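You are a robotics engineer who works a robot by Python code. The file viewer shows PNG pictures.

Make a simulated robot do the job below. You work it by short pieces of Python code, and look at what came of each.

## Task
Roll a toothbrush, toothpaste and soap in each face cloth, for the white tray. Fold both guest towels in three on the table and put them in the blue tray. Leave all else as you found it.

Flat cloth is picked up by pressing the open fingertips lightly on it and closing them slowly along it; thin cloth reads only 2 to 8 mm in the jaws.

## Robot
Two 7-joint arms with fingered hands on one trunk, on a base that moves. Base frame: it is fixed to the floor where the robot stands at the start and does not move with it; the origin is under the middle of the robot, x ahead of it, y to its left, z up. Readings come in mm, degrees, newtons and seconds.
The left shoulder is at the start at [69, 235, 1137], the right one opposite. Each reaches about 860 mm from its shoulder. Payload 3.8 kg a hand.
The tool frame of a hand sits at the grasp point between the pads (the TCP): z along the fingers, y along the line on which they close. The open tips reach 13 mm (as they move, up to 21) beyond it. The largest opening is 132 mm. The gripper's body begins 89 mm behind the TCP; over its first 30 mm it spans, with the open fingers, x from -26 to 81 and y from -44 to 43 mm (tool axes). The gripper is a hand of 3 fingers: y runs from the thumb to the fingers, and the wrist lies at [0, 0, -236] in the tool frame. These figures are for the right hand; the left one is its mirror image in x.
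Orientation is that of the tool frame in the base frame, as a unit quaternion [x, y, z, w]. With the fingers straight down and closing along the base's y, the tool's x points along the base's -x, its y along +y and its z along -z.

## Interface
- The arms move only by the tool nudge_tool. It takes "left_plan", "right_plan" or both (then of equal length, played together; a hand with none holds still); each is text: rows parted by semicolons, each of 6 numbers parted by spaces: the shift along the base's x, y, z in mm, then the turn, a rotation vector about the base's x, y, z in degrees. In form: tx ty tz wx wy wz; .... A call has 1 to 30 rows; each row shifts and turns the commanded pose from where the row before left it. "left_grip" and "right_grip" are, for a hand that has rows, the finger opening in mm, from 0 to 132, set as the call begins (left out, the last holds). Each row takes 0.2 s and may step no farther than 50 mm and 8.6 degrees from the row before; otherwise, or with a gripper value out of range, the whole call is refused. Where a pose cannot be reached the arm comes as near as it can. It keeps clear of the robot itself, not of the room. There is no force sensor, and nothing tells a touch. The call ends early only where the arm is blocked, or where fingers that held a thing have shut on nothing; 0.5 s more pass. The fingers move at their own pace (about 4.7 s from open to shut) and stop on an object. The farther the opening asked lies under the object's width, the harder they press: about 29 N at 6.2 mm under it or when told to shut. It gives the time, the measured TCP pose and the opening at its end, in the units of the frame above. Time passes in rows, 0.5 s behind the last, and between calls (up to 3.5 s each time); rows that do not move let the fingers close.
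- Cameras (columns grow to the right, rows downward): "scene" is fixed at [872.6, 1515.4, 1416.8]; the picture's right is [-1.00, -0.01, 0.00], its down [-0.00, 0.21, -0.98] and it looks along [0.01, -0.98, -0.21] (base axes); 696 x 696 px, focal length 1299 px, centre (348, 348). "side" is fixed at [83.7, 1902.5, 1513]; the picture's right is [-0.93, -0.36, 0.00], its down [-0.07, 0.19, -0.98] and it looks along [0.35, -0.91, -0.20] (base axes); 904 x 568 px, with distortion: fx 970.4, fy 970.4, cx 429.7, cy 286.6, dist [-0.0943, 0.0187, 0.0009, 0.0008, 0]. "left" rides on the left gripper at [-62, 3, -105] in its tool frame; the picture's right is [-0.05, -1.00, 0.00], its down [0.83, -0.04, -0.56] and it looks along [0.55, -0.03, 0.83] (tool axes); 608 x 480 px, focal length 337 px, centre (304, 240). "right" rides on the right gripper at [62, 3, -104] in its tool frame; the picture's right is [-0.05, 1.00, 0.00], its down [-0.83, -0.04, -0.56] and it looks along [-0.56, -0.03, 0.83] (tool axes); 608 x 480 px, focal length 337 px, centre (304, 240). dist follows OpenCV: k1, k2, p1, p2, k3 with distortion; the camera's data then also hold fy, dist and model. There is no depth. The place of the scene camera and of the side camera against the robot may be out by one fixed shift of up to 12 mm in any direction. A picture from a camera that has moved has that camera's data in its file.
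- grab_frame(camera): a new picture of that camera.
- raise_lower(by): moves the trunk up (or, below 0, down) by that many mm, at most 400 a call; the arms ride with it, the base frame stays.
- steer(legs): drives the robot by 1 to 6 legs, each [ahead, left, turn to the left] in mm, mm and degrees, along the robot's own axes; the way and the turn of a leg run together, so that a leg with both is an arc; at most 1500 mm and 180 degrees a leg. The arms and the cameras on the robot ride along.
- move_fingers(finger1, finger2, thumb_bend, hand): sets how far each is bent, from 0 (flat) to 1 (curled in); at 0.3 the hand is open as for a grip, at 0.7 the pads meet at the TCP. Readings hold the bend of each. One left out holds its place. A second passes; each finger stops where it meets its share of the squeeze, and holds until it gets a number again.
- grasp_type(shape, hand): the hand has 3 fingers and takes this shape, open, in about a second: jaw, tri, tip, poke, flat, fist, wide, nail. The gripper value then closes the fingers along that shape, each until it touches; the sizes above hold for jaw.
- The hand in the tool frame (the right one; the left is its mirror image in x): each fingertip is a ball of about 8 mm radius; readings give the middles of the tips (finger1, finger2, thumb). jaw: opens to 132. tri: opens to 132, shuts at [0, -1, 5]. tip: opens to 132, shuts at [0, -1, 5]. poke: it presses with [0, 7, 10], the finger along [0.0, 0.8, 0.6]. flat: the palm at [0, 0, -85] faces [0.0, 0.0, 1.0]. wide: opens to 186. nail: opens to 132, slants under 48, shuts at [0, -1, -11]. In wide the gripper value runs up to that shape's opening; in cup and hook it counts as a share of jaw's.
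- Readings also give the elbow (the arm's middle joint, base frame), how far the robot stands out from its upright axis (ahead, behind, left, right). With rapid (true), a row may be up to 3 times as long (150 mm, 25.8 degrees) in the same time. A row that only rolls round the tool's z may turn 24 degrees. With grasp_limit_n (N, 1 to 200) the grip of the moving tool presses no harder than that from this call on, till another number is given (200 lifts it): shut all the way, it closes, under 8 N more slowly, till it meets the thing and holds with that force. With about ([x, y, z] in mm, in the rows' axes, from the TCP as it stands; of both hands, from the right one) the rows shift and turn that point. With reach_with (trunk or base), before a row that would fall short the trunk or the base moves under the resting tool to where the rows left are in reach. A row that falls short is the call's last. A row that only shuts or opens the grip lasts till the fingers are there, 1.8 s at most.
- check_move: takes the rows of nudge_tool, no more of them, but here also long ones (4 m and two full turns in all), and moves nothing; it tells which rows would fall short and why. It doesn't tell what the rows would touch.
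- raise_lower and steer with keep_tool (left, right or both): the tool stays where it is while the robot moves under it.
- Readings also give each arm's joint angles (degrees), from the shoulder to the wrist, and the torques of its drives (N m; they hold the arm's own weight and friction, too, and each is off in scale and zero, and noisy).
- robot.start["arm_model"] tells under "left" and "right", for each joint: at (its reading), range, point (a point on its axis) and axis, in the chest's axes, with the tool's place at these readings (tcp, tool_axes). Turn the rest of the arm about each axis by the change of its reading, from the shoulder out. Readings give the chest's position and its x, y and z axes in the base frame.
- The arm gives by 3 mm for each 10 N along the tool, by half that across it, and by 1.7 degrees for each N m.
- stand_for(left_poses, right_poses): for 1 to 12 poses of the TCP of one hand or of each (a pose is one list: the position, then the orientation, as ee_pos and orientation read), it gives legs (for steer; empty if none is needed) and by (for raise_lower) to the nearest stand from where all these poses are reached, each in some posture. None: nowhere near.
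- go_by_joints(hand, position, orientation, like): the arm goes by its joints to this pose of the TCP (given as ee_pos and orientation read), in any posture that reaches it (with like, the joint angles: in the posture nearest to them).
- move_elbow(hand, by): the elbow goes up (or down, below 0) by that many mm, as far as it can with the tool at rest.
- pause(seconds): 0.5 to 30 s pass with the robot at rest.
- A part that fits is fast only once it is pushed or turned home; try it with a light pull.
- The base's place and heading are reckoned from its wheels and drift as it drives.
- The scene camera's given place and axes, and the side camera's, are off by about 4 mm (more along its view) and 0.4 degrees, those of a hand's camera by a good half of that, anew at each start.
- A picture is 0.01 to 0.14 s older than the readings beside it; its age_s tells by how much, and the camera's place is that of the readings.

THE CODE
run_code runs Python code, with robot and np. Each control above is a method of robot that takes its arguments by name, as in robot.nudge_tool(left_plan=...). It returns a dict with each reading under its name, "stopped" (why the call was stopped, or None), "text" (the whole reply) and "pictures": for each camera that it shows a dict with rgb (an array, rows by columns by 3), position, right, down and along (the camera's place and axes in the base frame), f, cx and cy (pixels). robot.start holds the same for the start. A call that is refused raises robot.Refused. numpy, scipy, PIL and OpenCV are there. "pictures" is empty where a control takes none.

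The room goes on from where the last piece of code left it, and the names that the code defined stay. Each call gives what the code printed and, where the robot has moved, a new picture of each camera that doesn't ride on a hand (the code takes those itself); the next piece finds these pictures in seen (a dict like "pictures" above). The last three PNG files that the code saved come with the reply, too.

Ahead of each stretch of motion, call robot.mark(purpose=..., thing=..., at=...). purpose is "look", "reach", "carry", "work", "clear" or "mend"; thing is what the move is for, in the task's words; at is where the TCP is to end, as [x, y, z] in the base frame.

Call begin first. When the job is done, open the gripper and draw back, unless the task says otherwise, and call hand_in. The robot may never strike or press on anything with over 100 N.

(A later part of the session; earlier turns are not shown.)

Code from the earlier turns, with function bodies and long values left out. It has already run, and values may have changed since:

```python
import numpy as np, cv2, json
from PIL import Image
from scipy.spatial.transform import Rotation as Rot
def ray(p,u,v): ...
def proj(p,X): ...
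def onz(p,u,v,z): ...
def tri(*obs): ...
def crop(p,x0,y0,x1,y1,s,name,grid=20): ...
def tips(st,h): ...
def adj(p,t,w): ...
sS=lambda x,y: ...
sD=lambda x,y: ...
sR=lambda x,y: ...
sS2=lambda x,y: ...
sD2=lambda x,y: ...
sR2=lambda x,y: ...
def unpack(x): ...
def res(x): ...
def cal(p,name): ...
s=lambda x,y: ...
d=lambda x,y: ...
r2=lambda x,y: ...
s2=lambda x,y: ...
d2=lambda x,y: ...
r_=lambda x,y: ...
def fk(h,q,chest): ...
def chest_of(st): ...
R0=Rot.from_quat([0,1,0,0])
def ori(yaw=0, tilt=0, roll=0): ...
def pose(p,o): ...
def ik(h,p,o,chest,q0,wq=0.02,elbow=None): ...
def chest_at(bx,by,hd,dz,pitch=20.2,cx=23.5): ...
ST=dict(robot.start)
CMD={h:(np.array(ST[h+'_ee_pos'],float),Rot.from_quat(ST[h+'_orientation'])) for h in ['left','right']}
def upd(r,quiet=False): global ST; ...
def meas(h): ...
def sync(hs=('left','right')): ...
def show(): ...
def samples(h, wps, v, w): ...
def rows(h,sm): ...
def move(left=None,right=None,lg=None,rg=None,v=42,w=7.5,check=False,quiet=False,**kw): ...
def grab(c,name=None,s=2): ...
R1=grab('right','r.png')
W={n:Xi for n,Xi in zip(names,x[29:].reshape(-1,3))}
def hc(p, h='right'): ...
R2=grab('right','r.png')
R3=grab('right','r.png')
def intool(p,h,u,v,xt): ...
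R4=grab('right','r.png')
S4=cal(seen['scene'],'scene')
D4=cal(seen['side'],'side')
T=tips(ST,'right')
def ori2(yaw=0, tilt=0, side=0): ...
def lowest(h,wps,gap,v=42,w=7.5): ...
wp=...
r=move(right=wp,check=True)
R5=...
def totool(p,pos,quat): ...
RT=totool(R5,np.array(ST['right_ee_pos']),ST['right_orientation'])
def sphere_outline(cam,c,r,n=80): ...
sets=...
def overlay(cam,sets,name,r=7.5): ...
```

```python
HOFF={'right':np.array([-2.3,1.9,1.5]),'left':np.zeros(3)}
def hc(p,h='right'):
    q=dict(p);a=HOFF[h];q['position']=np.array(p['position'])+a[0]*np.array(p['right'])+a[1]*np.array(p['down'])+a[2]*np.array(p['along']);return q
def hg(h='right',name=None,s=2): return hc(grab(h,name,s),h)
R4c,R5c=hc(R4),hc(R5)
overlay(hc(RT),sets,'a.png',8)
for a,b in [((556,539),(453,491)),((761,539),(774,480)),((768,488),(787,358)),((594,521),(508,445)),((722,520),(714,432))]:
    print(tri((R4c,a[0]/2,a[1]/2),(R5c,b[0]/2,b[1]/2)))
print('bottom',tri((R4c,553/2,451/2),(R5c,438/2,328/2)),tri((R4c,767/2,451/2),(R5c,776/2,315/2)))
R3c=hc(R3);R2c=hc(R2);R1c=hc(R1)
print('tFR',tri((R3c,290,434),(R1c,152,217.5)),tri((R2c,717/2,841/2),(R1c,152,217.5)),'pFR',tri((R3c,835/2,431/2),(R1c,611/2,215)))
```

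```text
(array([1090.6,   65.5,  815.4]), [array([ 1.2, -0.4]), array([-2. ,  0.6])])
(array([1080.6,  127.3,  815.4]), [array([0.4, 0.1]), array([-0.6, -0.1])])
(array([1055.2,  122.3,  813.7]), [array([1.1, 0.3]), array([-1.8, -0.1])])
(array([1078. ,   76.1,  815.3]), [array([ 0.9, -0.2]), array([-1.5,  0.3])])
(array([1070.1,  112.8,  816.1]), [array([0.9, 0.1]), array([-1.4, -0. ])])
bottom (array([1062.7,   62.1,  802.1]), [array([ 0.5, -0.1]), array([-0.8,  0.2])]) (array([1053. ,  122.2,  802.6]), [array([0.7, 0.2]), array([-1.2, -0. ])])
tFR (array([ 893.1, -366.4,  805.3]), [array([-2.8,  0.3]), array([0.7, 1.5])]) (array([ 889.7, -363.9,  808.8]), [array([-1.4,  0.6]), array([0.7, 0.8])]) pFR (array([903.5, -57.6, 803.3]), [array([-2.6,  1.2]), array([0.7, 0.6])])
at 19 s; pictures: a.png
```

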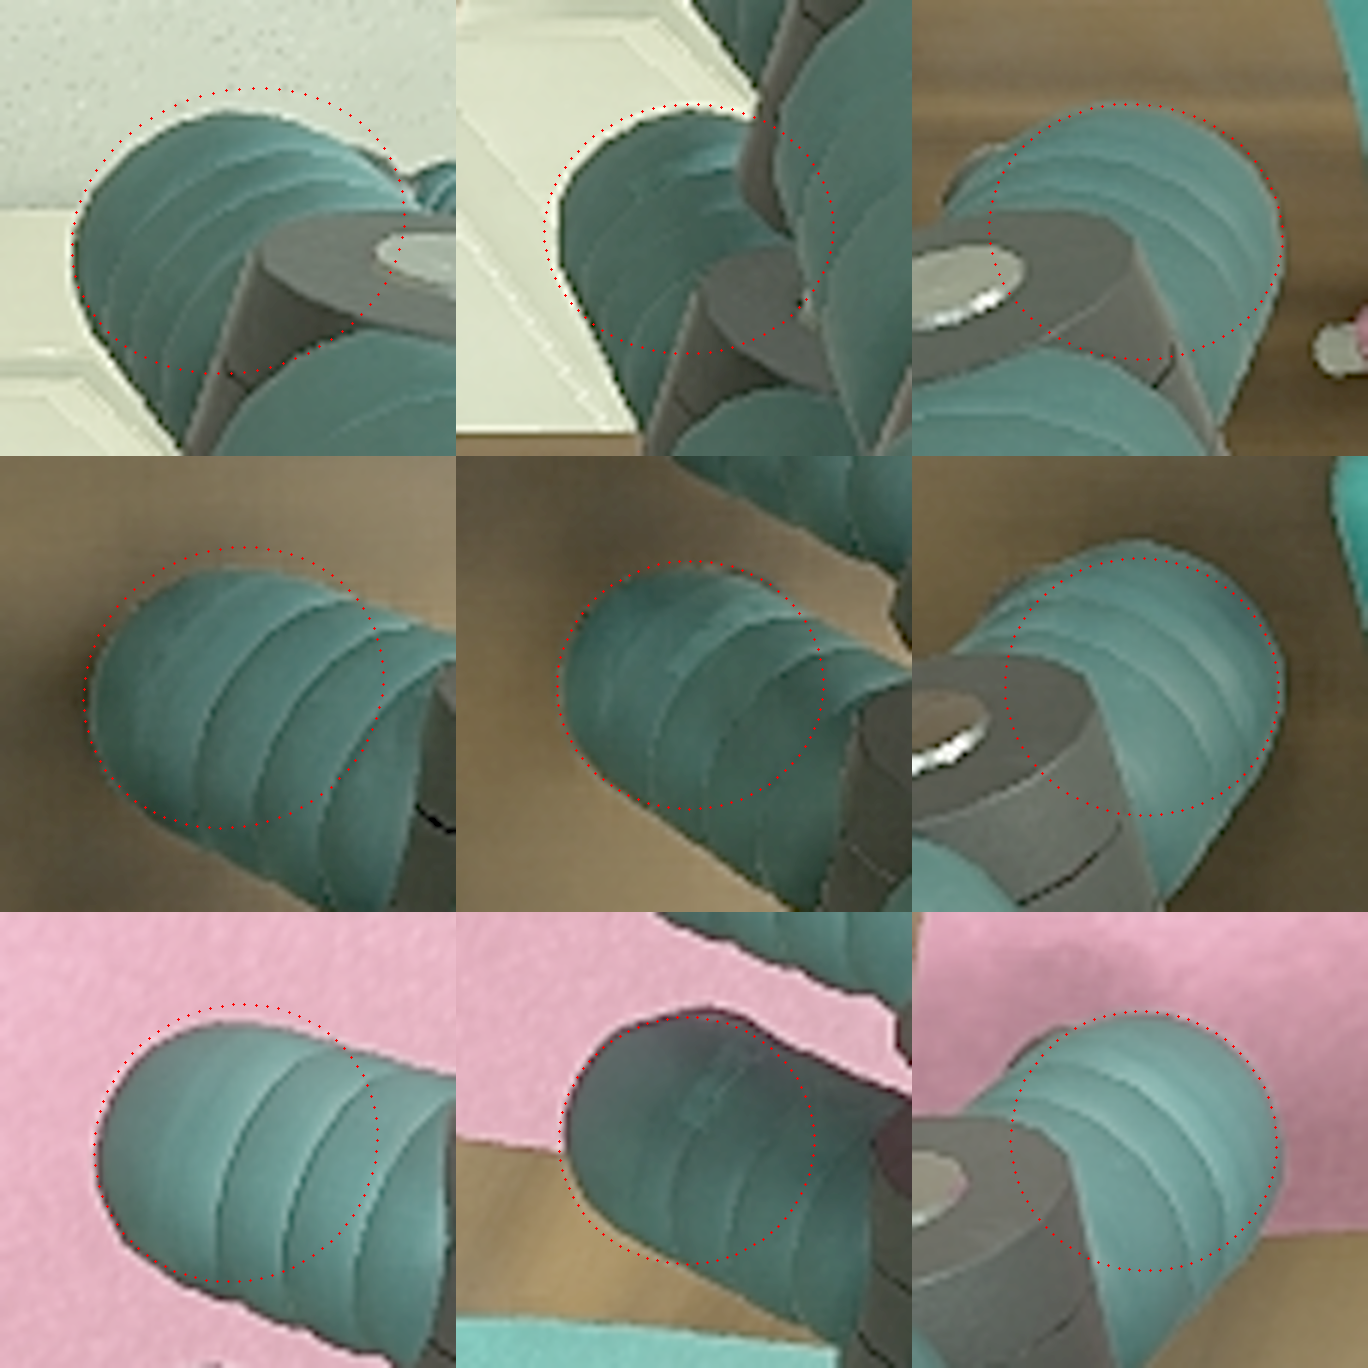

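```python
move(right=[([1072.5,95,815],None,1),(None,None,2)],rg=50,grasp_limit_n=8)
print(ST['right_fingertips'])
R6=hg('right','r.png')
```

```text
t 20.3 stopped None base [341.9, 159.8, 0.1] chest [396.8, 159.5, 1006.6]
left [734.2 352.6 919.9] err [-0.1  0.   0. ] [-0.   0.   0.1] gap 49.8 q [94.2, 84.9, -28.8, 127.9, -64.1, 96.2, 69.6] elb [618.9, 665.2, 1034.2]
right [1072.    95.3  815.3] err [-0.5  0.3  0.3] [-0.1  0.1  0.1] gap 61.0 q [123.6, 20.6, -60.9, 19.9, 74.6, -88.8, -74.2] elb [761.9, -11.2, 1026.1]
[[11.7, 39.2, 5.1], [-12.4, 38.9, 4.1], [0.5, -38.4, 3.7]]
at 20 s; pictures: scene, side, r.png
```

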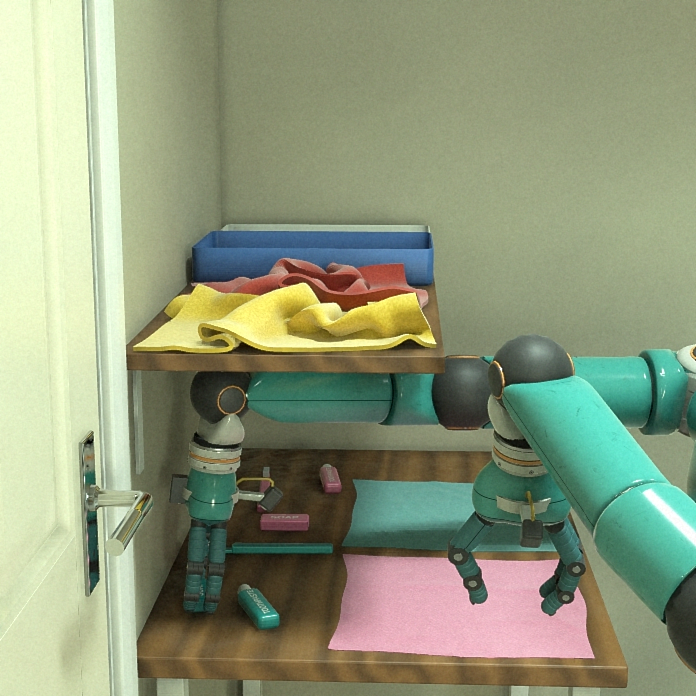

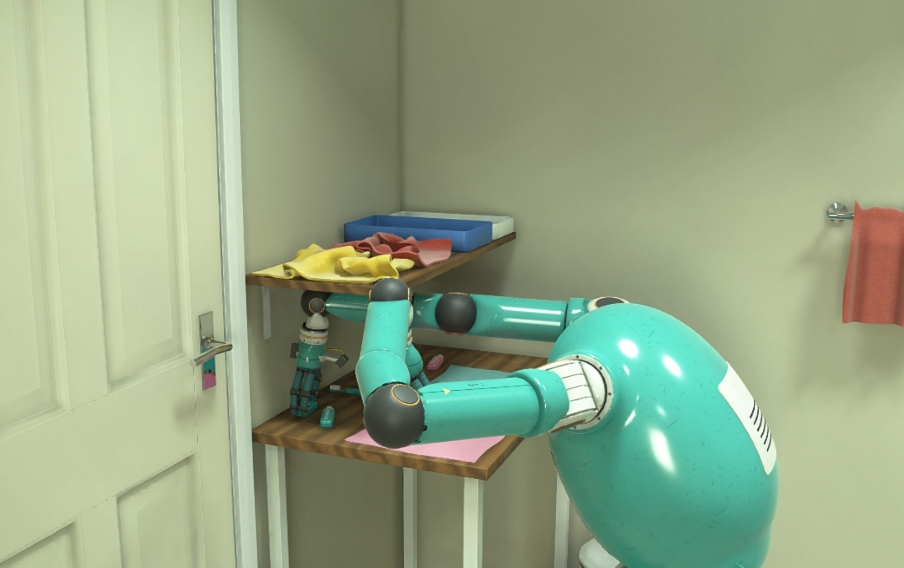

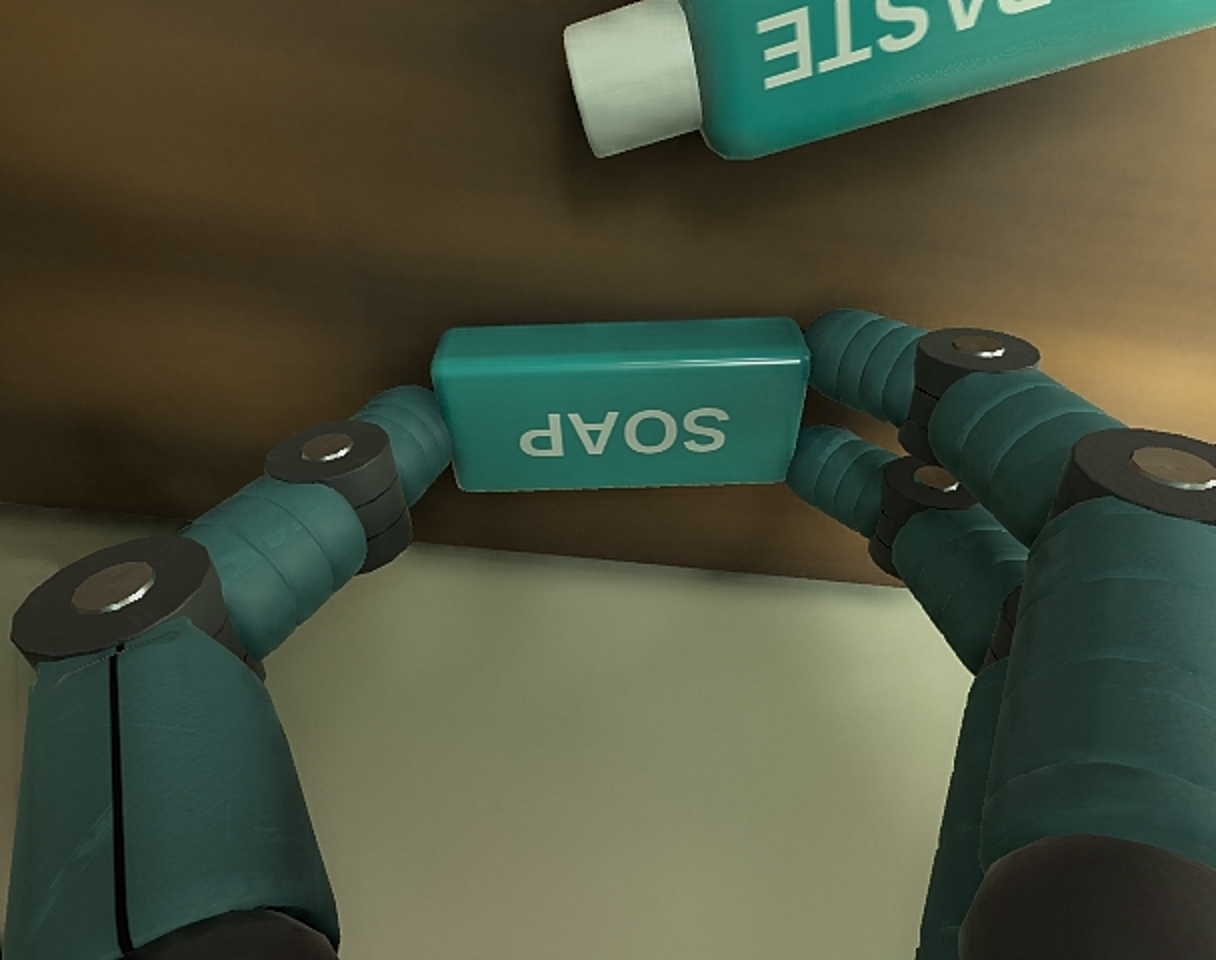

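```python
CU=np.array([np.cos(np.radians(-3)),np.sin(np.radians(-3)),0]);CW=np.array([-CU[1],CU[0],0])
Ot=np.array([618,-211.5,0]);Op=np.array([627.7,100,0])
def cl(O,u,w,z): return O+CU*u+CW*w+[0,0,z]
tgt=cl(Ot,108.5,50,819)
robot.mark(purpose='carry',thing='teal soap',at=tgt.tolist())
wp=[([1070,95,826],ori2(9.4,12),2),([1050,88,850],ori2(9,28),3),([990,50,854],ori2(6,31),2),([820,-100,852],ori2(-3,28),6),(tgt+[8,4,18],ori2(-3,12),3),(tgt+[0,0,4],ori2(-3,7.5),2)]
print(lowest('right',wp,61))
move(right=wp)
R7=hg('right','r.png');L7=grab('left','l.png')
```

```text
[[1054.1  131.2  805.5 1031.8   88.5 1090.1]
 [1053.2  131.2  810.6 1021.6   87.  1093.8]
 [1047.3  129.1  817.6  993.9   81.4 1096.3]
 [1041.5  126.9  824.8  966.9   75.9 1096.8]
 [1035.8  124.7  832.   940.6   70.7 1095.4]
 [1007.1  106.1  833.7  904.8   53.9 1094.4]
 [ 978.3   87.5  835.5  869.1   37.3 1093.3]
 [ 950.9   62.8  835.3  842.3   15.5 1094. ]
 [ 923.4   38.   835.   815.5   -6.4 1094.7]
 [ 896.    13.3  834.8  788.8  -28.3 1095.4]
 [ 868.6  -11.5  834.5  762.3  -50.2 1096.1]
 [ 841.2  -36.3  834.2  735.8  -72.2 1096.7]
 [ 813.8  -61.1  834.   709.4  -94.2 1097.4]
 [ 785.2  -82.2  829.8  701.5 -116.3 1101.8]
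 [ 756.7 -103.2  825.7  694.4 -138.5 1104.3]
 [ 728.3 -124.2  821.6  688.  -160.7 1104.8]
 [ 724.  -126.2  815.   693.1 -163.2 1099.6]
 [ 719.8 -128.2  808.5  698.2 -165.6 1094. ]]
t 24.4 stopped None base [341.9, 159.8, 0.1] chest [397.1, 159.6, 1007.1]
left [734.2 352.6 919.9] err [-0.1  0.   0. ] [0. 0. 0.] gap 49.8 q [94.1, 84.9, -28.8, 128.0, -64.2, 96.1, 69.6] elb [618.9, 665.2, 1034.2]
right [ 728.5 -166.8  823.3] err [-0.5  0.4  0.3] [-0.1  0.2  0. ] gap 60.5 q [88.5, 112.5, -51.5, 138.3, 98.9, -76.3, -33.1] elb [495.9, -380.9, 1100.9]
at 24 s; pictures: scene, side, r.png, l.png
```

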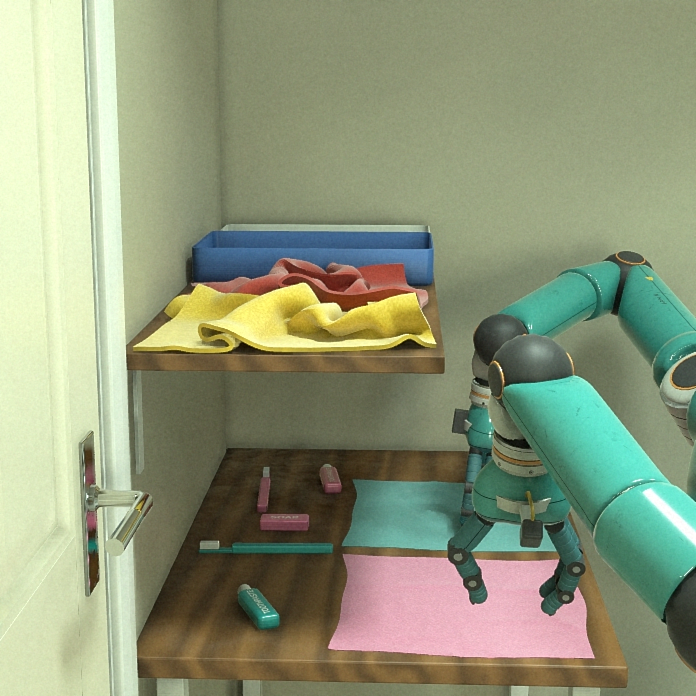

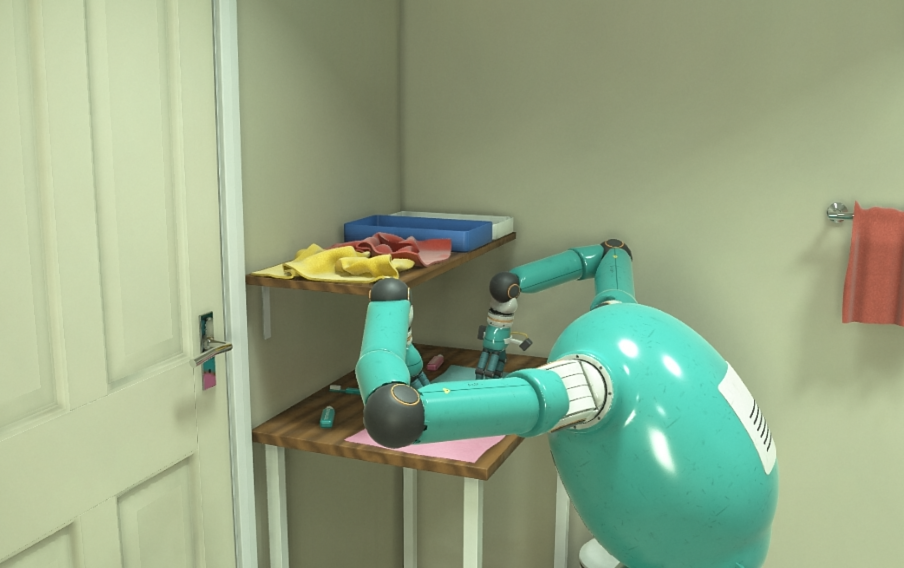

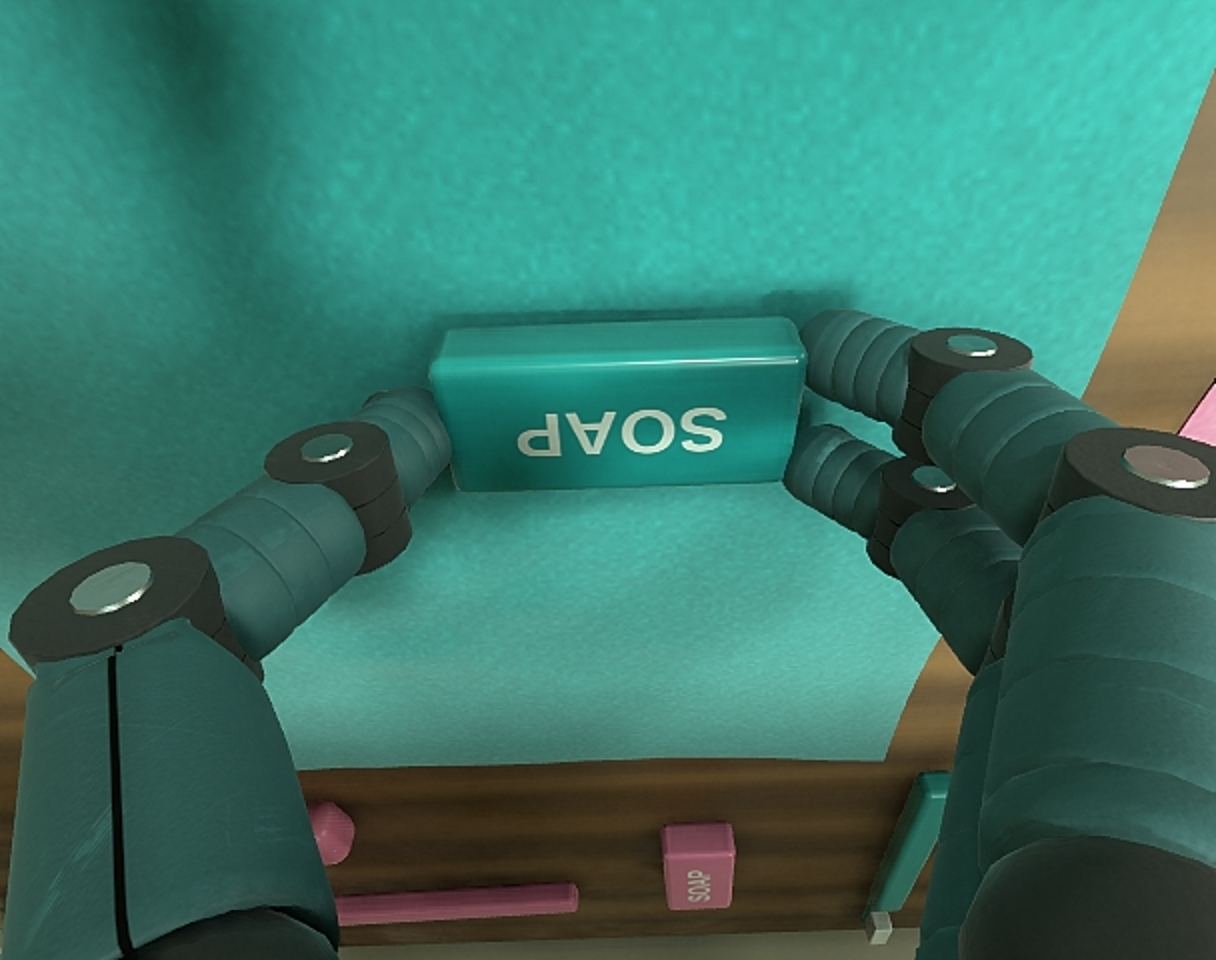

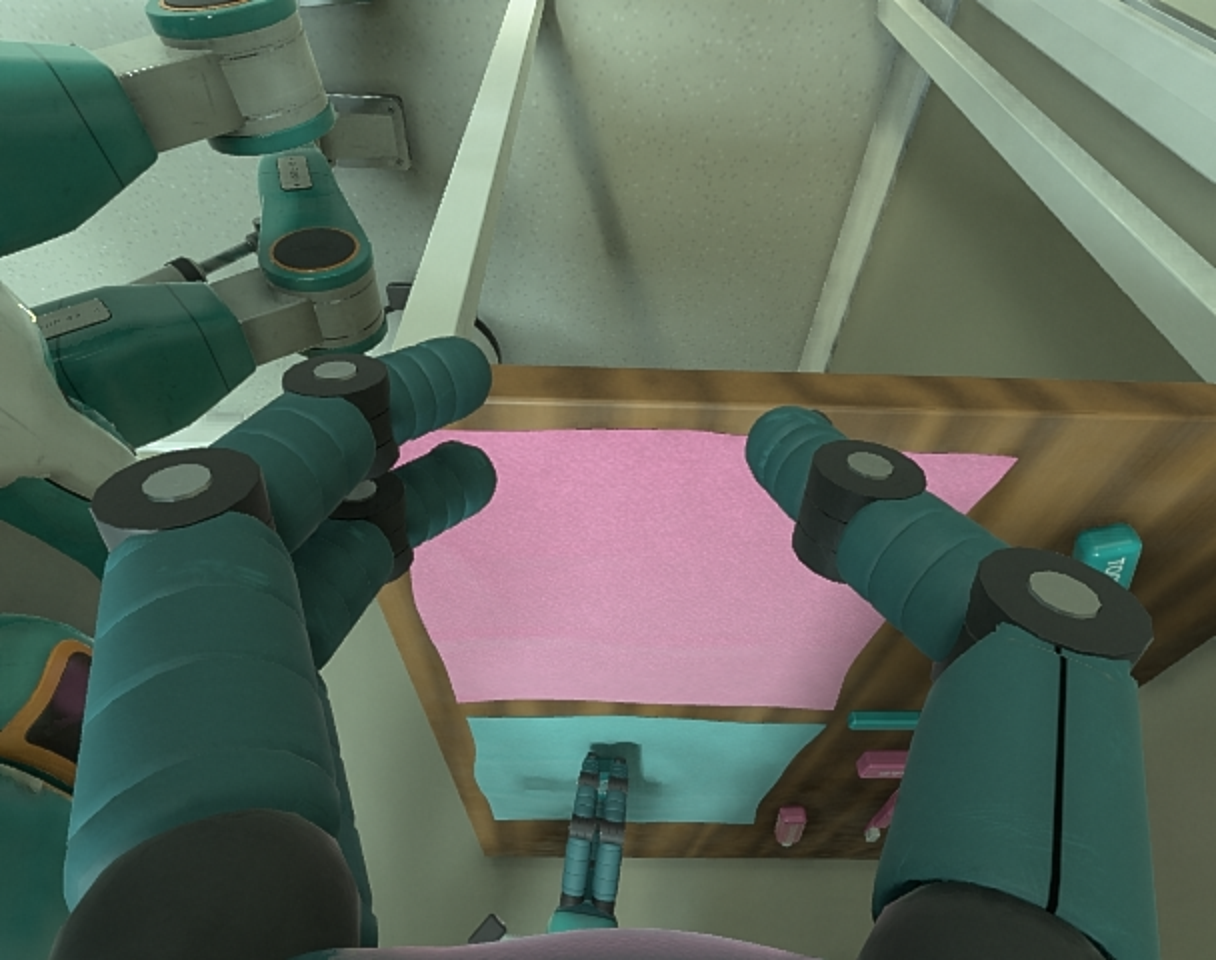

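```python
move(right=[(tgt+[0,0,-0.5],None,1)],quiet=True)
robot.mark(purpose='clear',thing='teal soap',at=(tgt+[10,10,35]).tolist())
move(right=[(None,None,1)],rg=70,quiet=True)
move(right=[(tgt+[0,0,16],None,1),(tgt+[25,20,38],ori2(-10,18),2)])
R8=hg('right','r.png')
print('tail',tri((S4,268.3,622),(D4,326.3,424.5)),onz(R4c,1158/2,292/2,811))
print('cap',onz(R5c,572/2,88/2,811),onz(R4c,645/2,380/2,811))
print('text',tri((R4c,752/2,392/2),(R5c,755/2,48/2)),onz(R4c,1112/2,338/2,821),onz(R4c,752/2,392/2,821))
print('pink soap',[onz(R7,u/2,v/2,815.5) for u,v in [(664,855),(734,852),(668,910),(733,908)]])
print('tFL',onz(R7,884/2,762/2,802),W['tFL'])
```

```text
t 27.2 stopped None base [341.9, 159.8, 0.1] chest [397.1, 159.6, 1007.1]
left [734.3 352.5 920. ] err [ 0.  -0.1  0.1] [0. 0. 0.] gap 49.8 q [94.1, 84.9, -28.8, 128.0, -64.2, 96.1, 69.6] elb [618.9, 665.2, 1034.2]
right [ 754.3 -147.   857.7] err [0.3 0.2 0.7] [-0.  -0.2 -0.1] gap 69.4 q [91.9, 109.2, -46.0, 142.0, 92.3, -79.8, -17.1] elb [511.1, -380.2, 1095.1]
tail (array([986.3, 167.9, 805.2]), [array([-0.1, -0. ]), array([ 0.1, -0. ])]) [981.  175.1 811. ]
cap [1019.9   83.6  811. ] [1019.4   82.2  811. ]
text (array([1011.8,  104.8,  818.4]), [array([0.7, 0.1]), array([-1.3,  0.1])]) [984.6 164.7 821. ] [1008.9  103.4  821. ]
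pink soap [array([ 948.2, -169.5,  815.5]), array([ 948.2, -141.5,  815.5]), array([1014.8, -170.9,  815.5]), array([1015.4, -140.7,  815.5])]
tFL [906.3 -85.3 802. ] [908.4 -85.9 799.2]
at 27 s; pictures: scene, side, r.png
```

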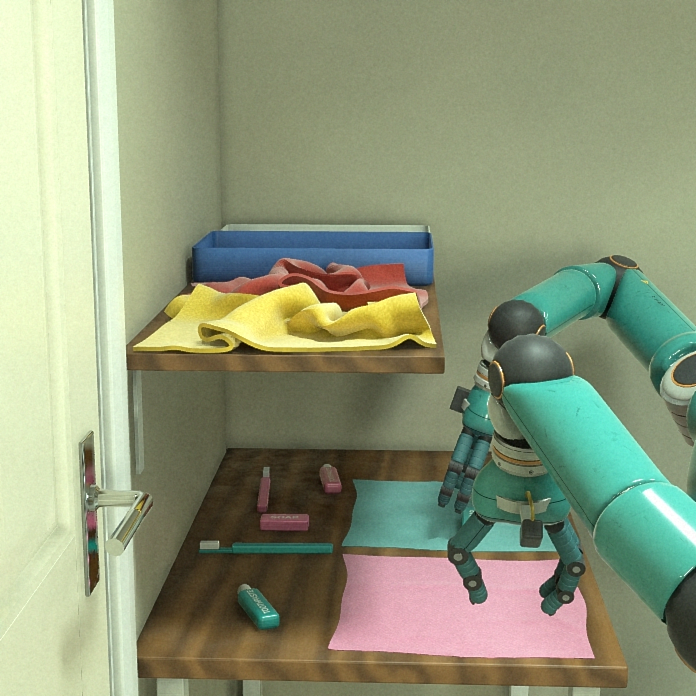

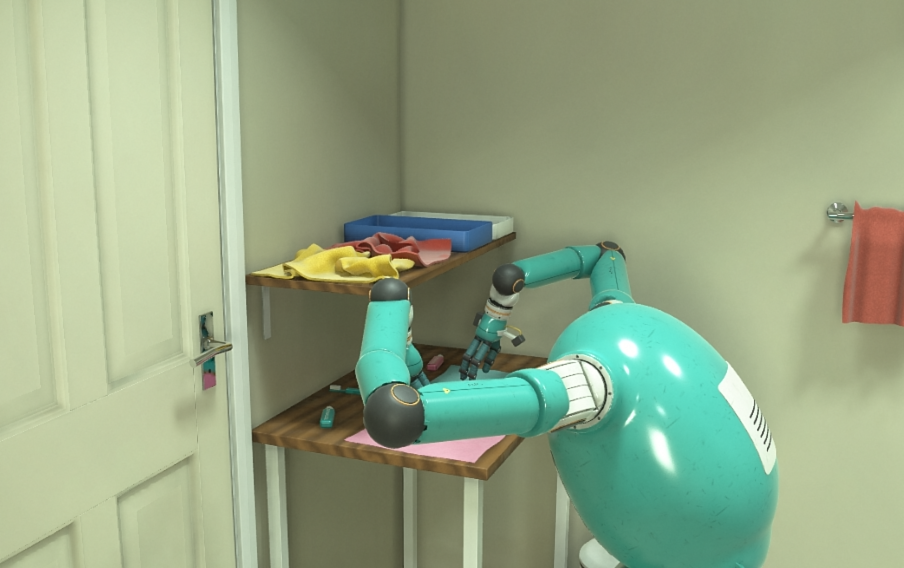

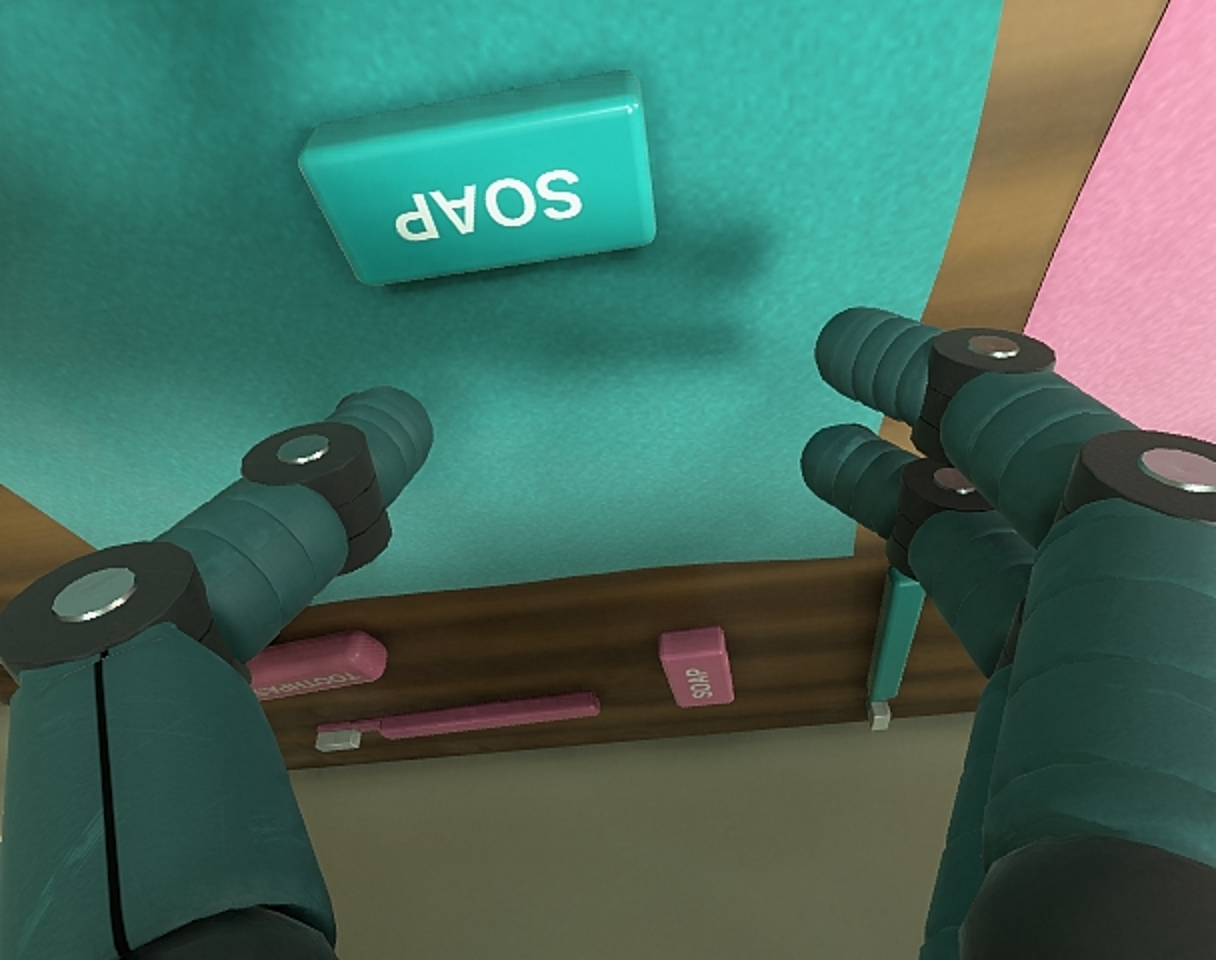

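```python
robot.mark(purpose='reach',thing='teal toothpaste',at=[999,134,816])
wp=[([830,-50,858],ori2(-45,10,25),5),([945,85,851],ori2(-67.7,-8,22),5)]
print(lowest('right',wp,42))
move(right=wp,rg=42)
R9=hg('right','r.png')
```

```text
[[ 762.9 -155.6  841.9  694.6 -127.8 1118.1]
 [ 775.6 -134.6  839.5  705.9 -120.6 1116.6]
 [ 788.5 -113.2  837.3  716.  -112.7 1114. ]
 [ 801.6  -91.4  835.3  725.1 -104.  1110.3]
 [ 815.   -69.2  833.5  733.2  -94.3 1105.6]
 [ 835.8  -40.1  831.9  761.9  -69.8 1106.2]
 [ 856.8  -10.9  830.6  790.5  -45.8 1106.4]
 [ 878.    18.5  829.4  818.8  -22.3 1106.3]
 [ 899.4   47.9  828.4  847.     0.7 1105.7]
 [ 921.    77.5  827.7  874.8   23.3 1104.7]]
t 29.6 stopped None base [341.9, 159.8, 0.1] chest [397.3, 159.6, 1004.5]
left [734.2 352.6 920. ] err [-0.1  0.   0.1] [0. 0. 0.] gap 49.8 q [94.7, 84.9, -28.7, 127.8, -63.9, 96.5, 69.8] elb [620.2, 665.0, 1032.1]
right [945.3  85.3 850.9] err [ 0.3  0.3 -0.1] [-0.1  0.1  0.1] gap 41.0 q [108.1, 57.6, -56.0, 99.4, 80.6, -81.9, 44.6] elb [730.2, -229.2, 1000.0]
at 30 s; pictures: scene, side, r.png
```

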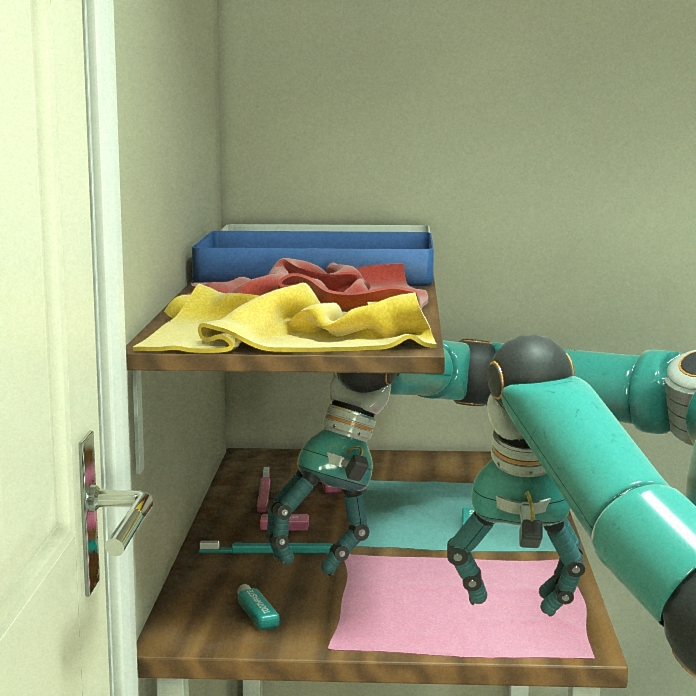

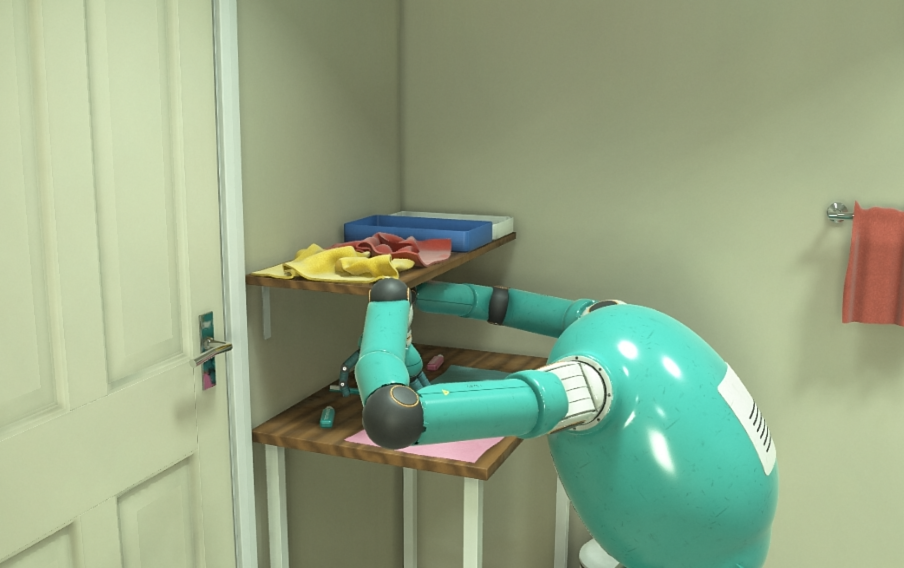

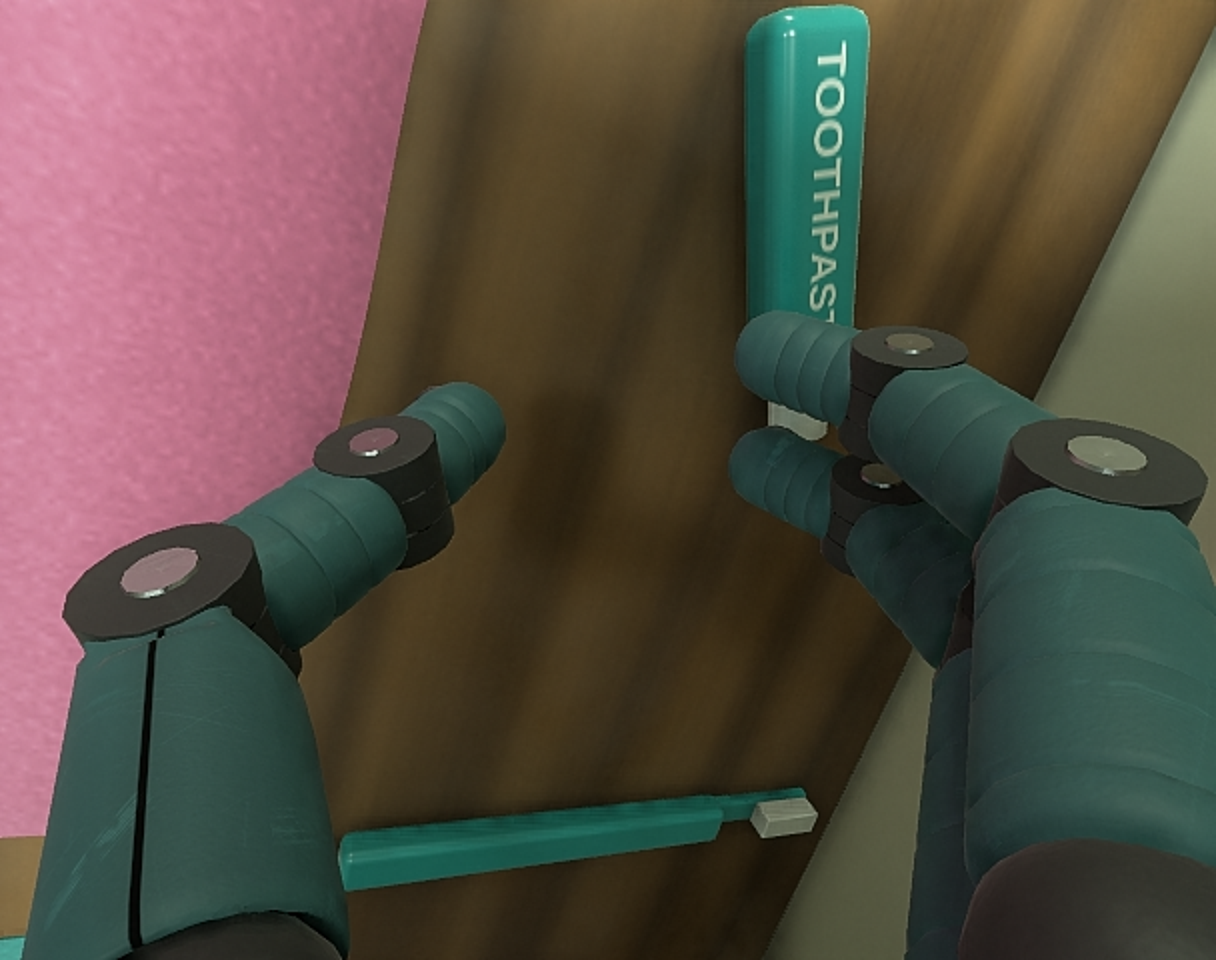

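```python
a=onz(R9,831/2,45/2,820);b=onz(R9,822/2,300/2,820);print(a,b,np.degrees(np.arctan2(*(b-a)[1::-1])))
print('tail',onz(R9,826/2,14/2,817),'cap',onz(R9,805/2,438/2,818))
print('brush',onz(R9,345/2,870/2,812.5),onz(R9,720/2,826/2,812.5),onz(R9,785/2,826/2,817))
ax=(b-a)/np.linalg.norm(b-a);g=a+ax*37;g[2]=816.5;yw=np.degrees(np.arctan2(ax[1],ax[0]));print(g,yw)
wp=[(g+[-6,-3,27],ori2(yw,-10,22),2),(g+[0,0,14],ori2(yw,-7,10),2),(g,ori2(yw,0,3),3)]
print(lowest('right',wp,42))
move(right=wp)
R10=hg('right','r.png')
```

```text
[983.4 166.2 820. ] [1003.4  117.7  820. ] -67.5613288227068
tail [981.9 171.9 817. ] cap [1015.1   83.1  818. ]
brush [918.5 -60.5 812.5] [1045.2  -62.8  812.5] [1071.1  -61.7  817. ]
[997.5 132.  816.5] -67.56132882270678
[[ 944.2   99.7  823.9  899.5   41.7 1100.4]
 [ 967.4  121.9  820.2  924.3   60.1 1096. ]
 [ 969.3  122.1  816.3  947.1   74.7 1098.4]
 [ 971.4  122.5  812.6  970.4   90.1 1098.2]
 [ 971.3  122.   809.   975.6  102.4 1096. ]
 [ 971.1  121.5  805.5  980.9  114.8 1093. ]
 [ 971.   121.   802.   986.1  127.3 1089.2]]
t 31.4 stopped None base [341.9, 159.8, 0.1] chest [397.4, 159.5, 1004.5]
left [734.3 352.6 919.9] err [0. 0. 0.] [0. 0. 0.] gap 49.8 q [94.6, 84.9, -28.7, 127.8, -63.9, 96.5, 69.8] elb [620.2, 665.0, 1032.1]
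right [997.5 131.5 816.3] err [-0.  -0.5 -0.2] [0.2 0.3 0.1] gap 41.0 q [119.6, 31.2, -64.5, 53.8, 82.6, -95.6, 25.5] elb [769.1, -74.0, 1013.1]
at 31 s; pictures: scene, side, r.png
```

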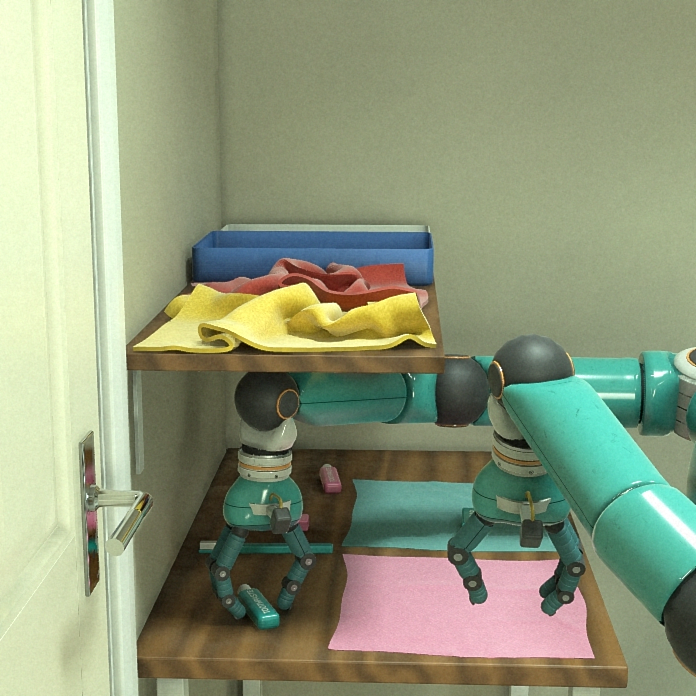

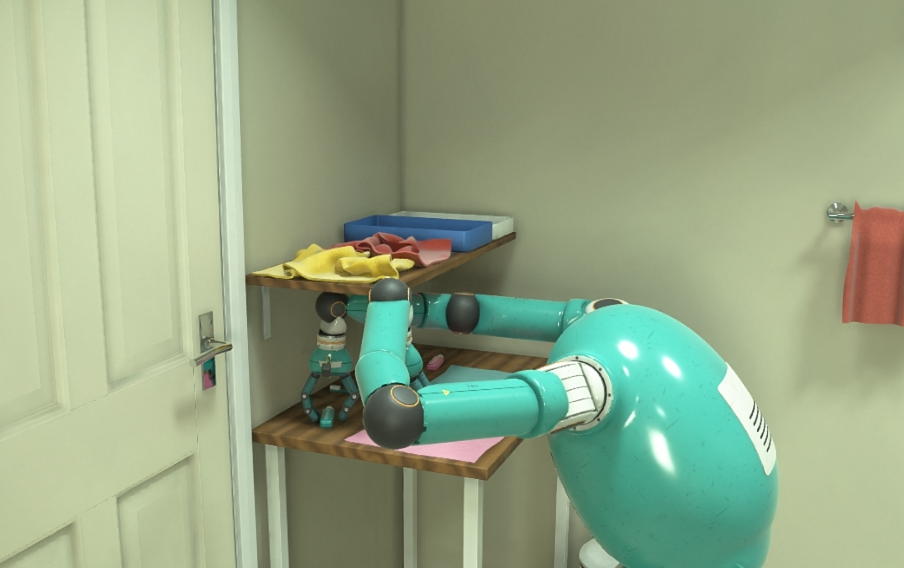

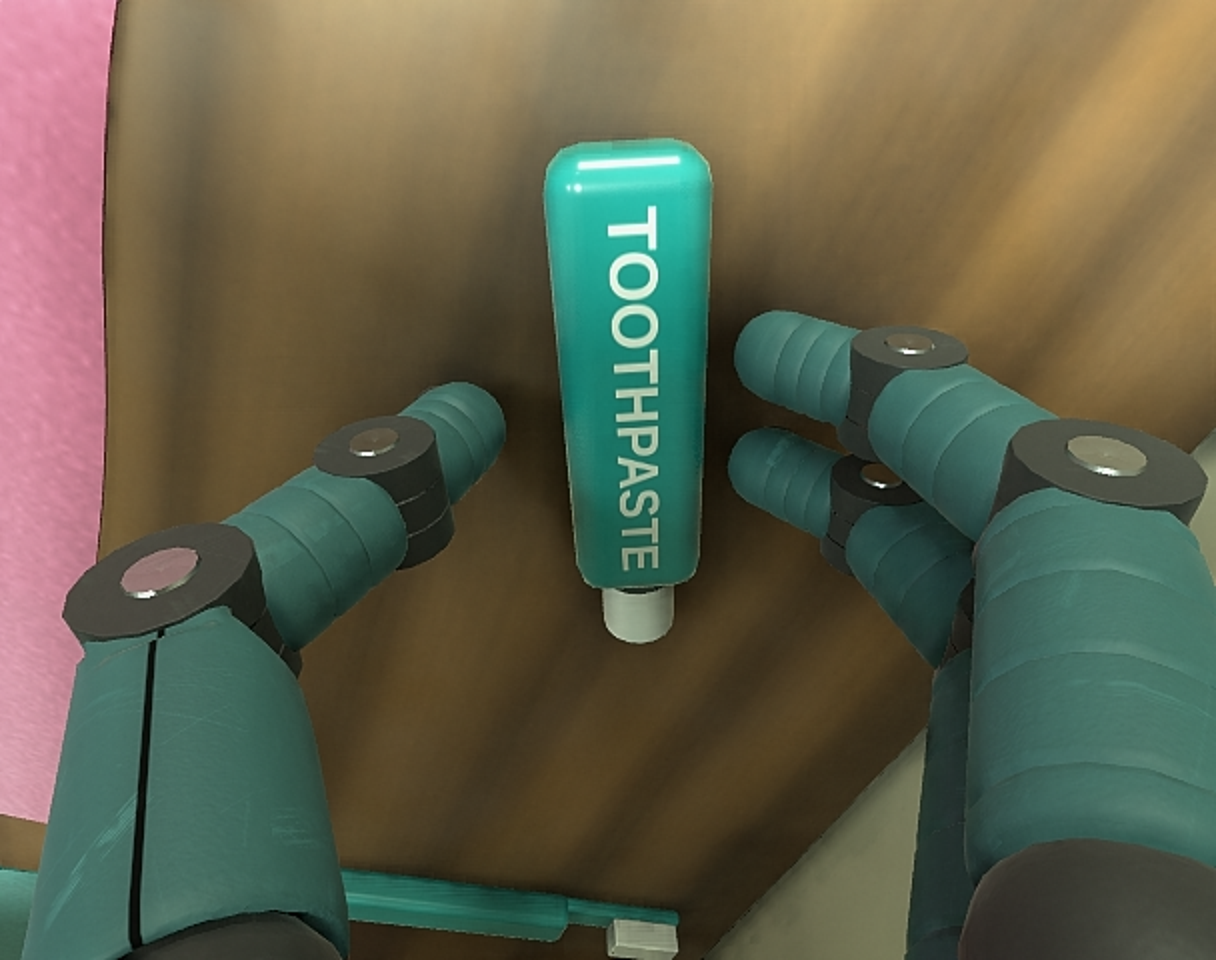

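```python
sp=[onz(R8,u/2,v/2,818) for u,v in [(301,161),(640,107),(657,240),(365,286)]];print('soap',sp)
def uw(O,p): return np.array([(p-O)@CU,(p-O)@CW,p[2]])
print([uw(Ot,p) for p in sp])
tl=onz(R10,629/2,142/2,809);print('tail in tool',meas('right')[1].inv().apply(tl-meas('right')[0]),tri((R9,831/2,45/2),(R10,632/2,207/2)))
oo=CMD['right'][1]
move(right=[(CMD['right'][0]+oo.apply([0,2.5,0]),None,1),(None,None,2)],rg=12,grasp_limit_n=8)
tgt=cl(Ot,106.5,-27.5,819.5)
robot.mark(purpose='carry',thing='teal toothpaste',at=tgt.tolist())
wp=[(g+[-2,0,12],ori2(yw,0,8),1),(g+[-30,-20,32],ori2(-72,0,28),3),([840,-90,854],ori2(-88,0,30),6),(tgt+[14,0,24],ori2(-93,0,16),5),(tgt+[0,-3,5],ori2(-93,0,3),3)]
print(lowest('right',wp,24))
if 18<ST['right_finger_gap']<28:
    move(right=wp);R11=hg('right','r.png')
```

```text
soap [array([ 712.1, -196. ,  818. ]), array([ 717.1, -134.6,  818. ]), array([ 742.9, -136.1,  818. ]), array([ 739.1, -198.1,  818. ])]
[array([ 93.1,  20.4, 818. ]), array([ 95.,  82., 818.]), array([120.8,  81.9, 818. ]), array([120.2,  19.7, 818. ])]
tail in tool [46.2  2.8  7.7] (array([985.6, 167.8, 816.4]), [array([-0.3, -0.7]), array([0.5, 1. ])])
t 32.4 stopped None base [341.9, 159.8, 0.1] chest [397.4, 159.5, 1004.5]
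left [734.3 352.6 919.9] err [0. 0. 0.] [-0.   0.   0.1] gap 49.8 q [94.6, 84.9, -28.7, 127.8, -63.9, 96.4, 69.8] elb [620.2, 665.0, 1032.1]
right [999.7 132.8 816.4] err [-0.1 -0.1 -0.2] [0.3 0.3 0. ] gap 22.3 q [119.8, 30.7, -64.5, 52.8, 82.5, -95.5, 25.0] elb [768.9, -72.0, 1013.1]
[[ 977.8  124.7  812.8  965.1  119.4 1099.2]
 [ 969.3  118.8  817.3  930.1  104.6 1100.5]
 [ 961.   113.   821.9  895.7   90.6 1098.7]
 [ 952.9  107.2  826.7  862.1   77.7 1093.9]
 [ 931.6   74.3  827.5  838.2   48.8 1094.1]
 [ 910.2   41.3  828.4  814.5   20.  1094.4]
 [ 888.9    8.3  829.2  791.    -8.6 1094.7]
 [ 867.6  -24.6  830.   767.8  -37.2 1094.9]
 [ 846.4  -57.6  830.8  744.8  -65.7 1095.1]
 [ 825.2  -90.5  831.7  722.1  -94.1 1095.4]
 [ 803.9 -121.2  830.3  711.5 -123.2 1098.8]
 [ 782.6 -151.8  829.   701.3 -152.4 1101.7]
 [ 761.4 -182.4  827.7  691.3 -181.8 1104.1]
 [ 740.2 -213.   826.4  681.5 -211.4 1106. ]
 [ 719.1 -243.6  825.2  672.  -241.1 1107.4]
 [ 713.7 -244.6  820.2  684.6 -243.  1105.3]
 [ 708.4 -245.5  815.3  697.5 -245.  1101.9]
 [ 703.2 -246.5  810.5  710.6 -246.9 1097.2]]
t 36.5 stopped None base [341.9, 159.8, 0.1] chest [397.2, 159.4, 1005.4]
left [734.3 352.6 919.9] err [0. 0. 0.] [0. 0. 0.] gap 49.8 q [94.4, 84.9, -28.7, 127.9, -64.0, 96.3, 69.7] elb [619.8, 665.1, 1033.0]
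right [ 722.4 -247.9  824.2] err [-0.5 -0.4 -0.3] [0.2 0.2 0.2] gap 22.1 q [89.5, 122.6, -60.9, 128.4, 106.3, -73.4, 34.8] elb [448.0, -375.9, 1124.1]
at 36 s; pictures: scene, side, r.png
```

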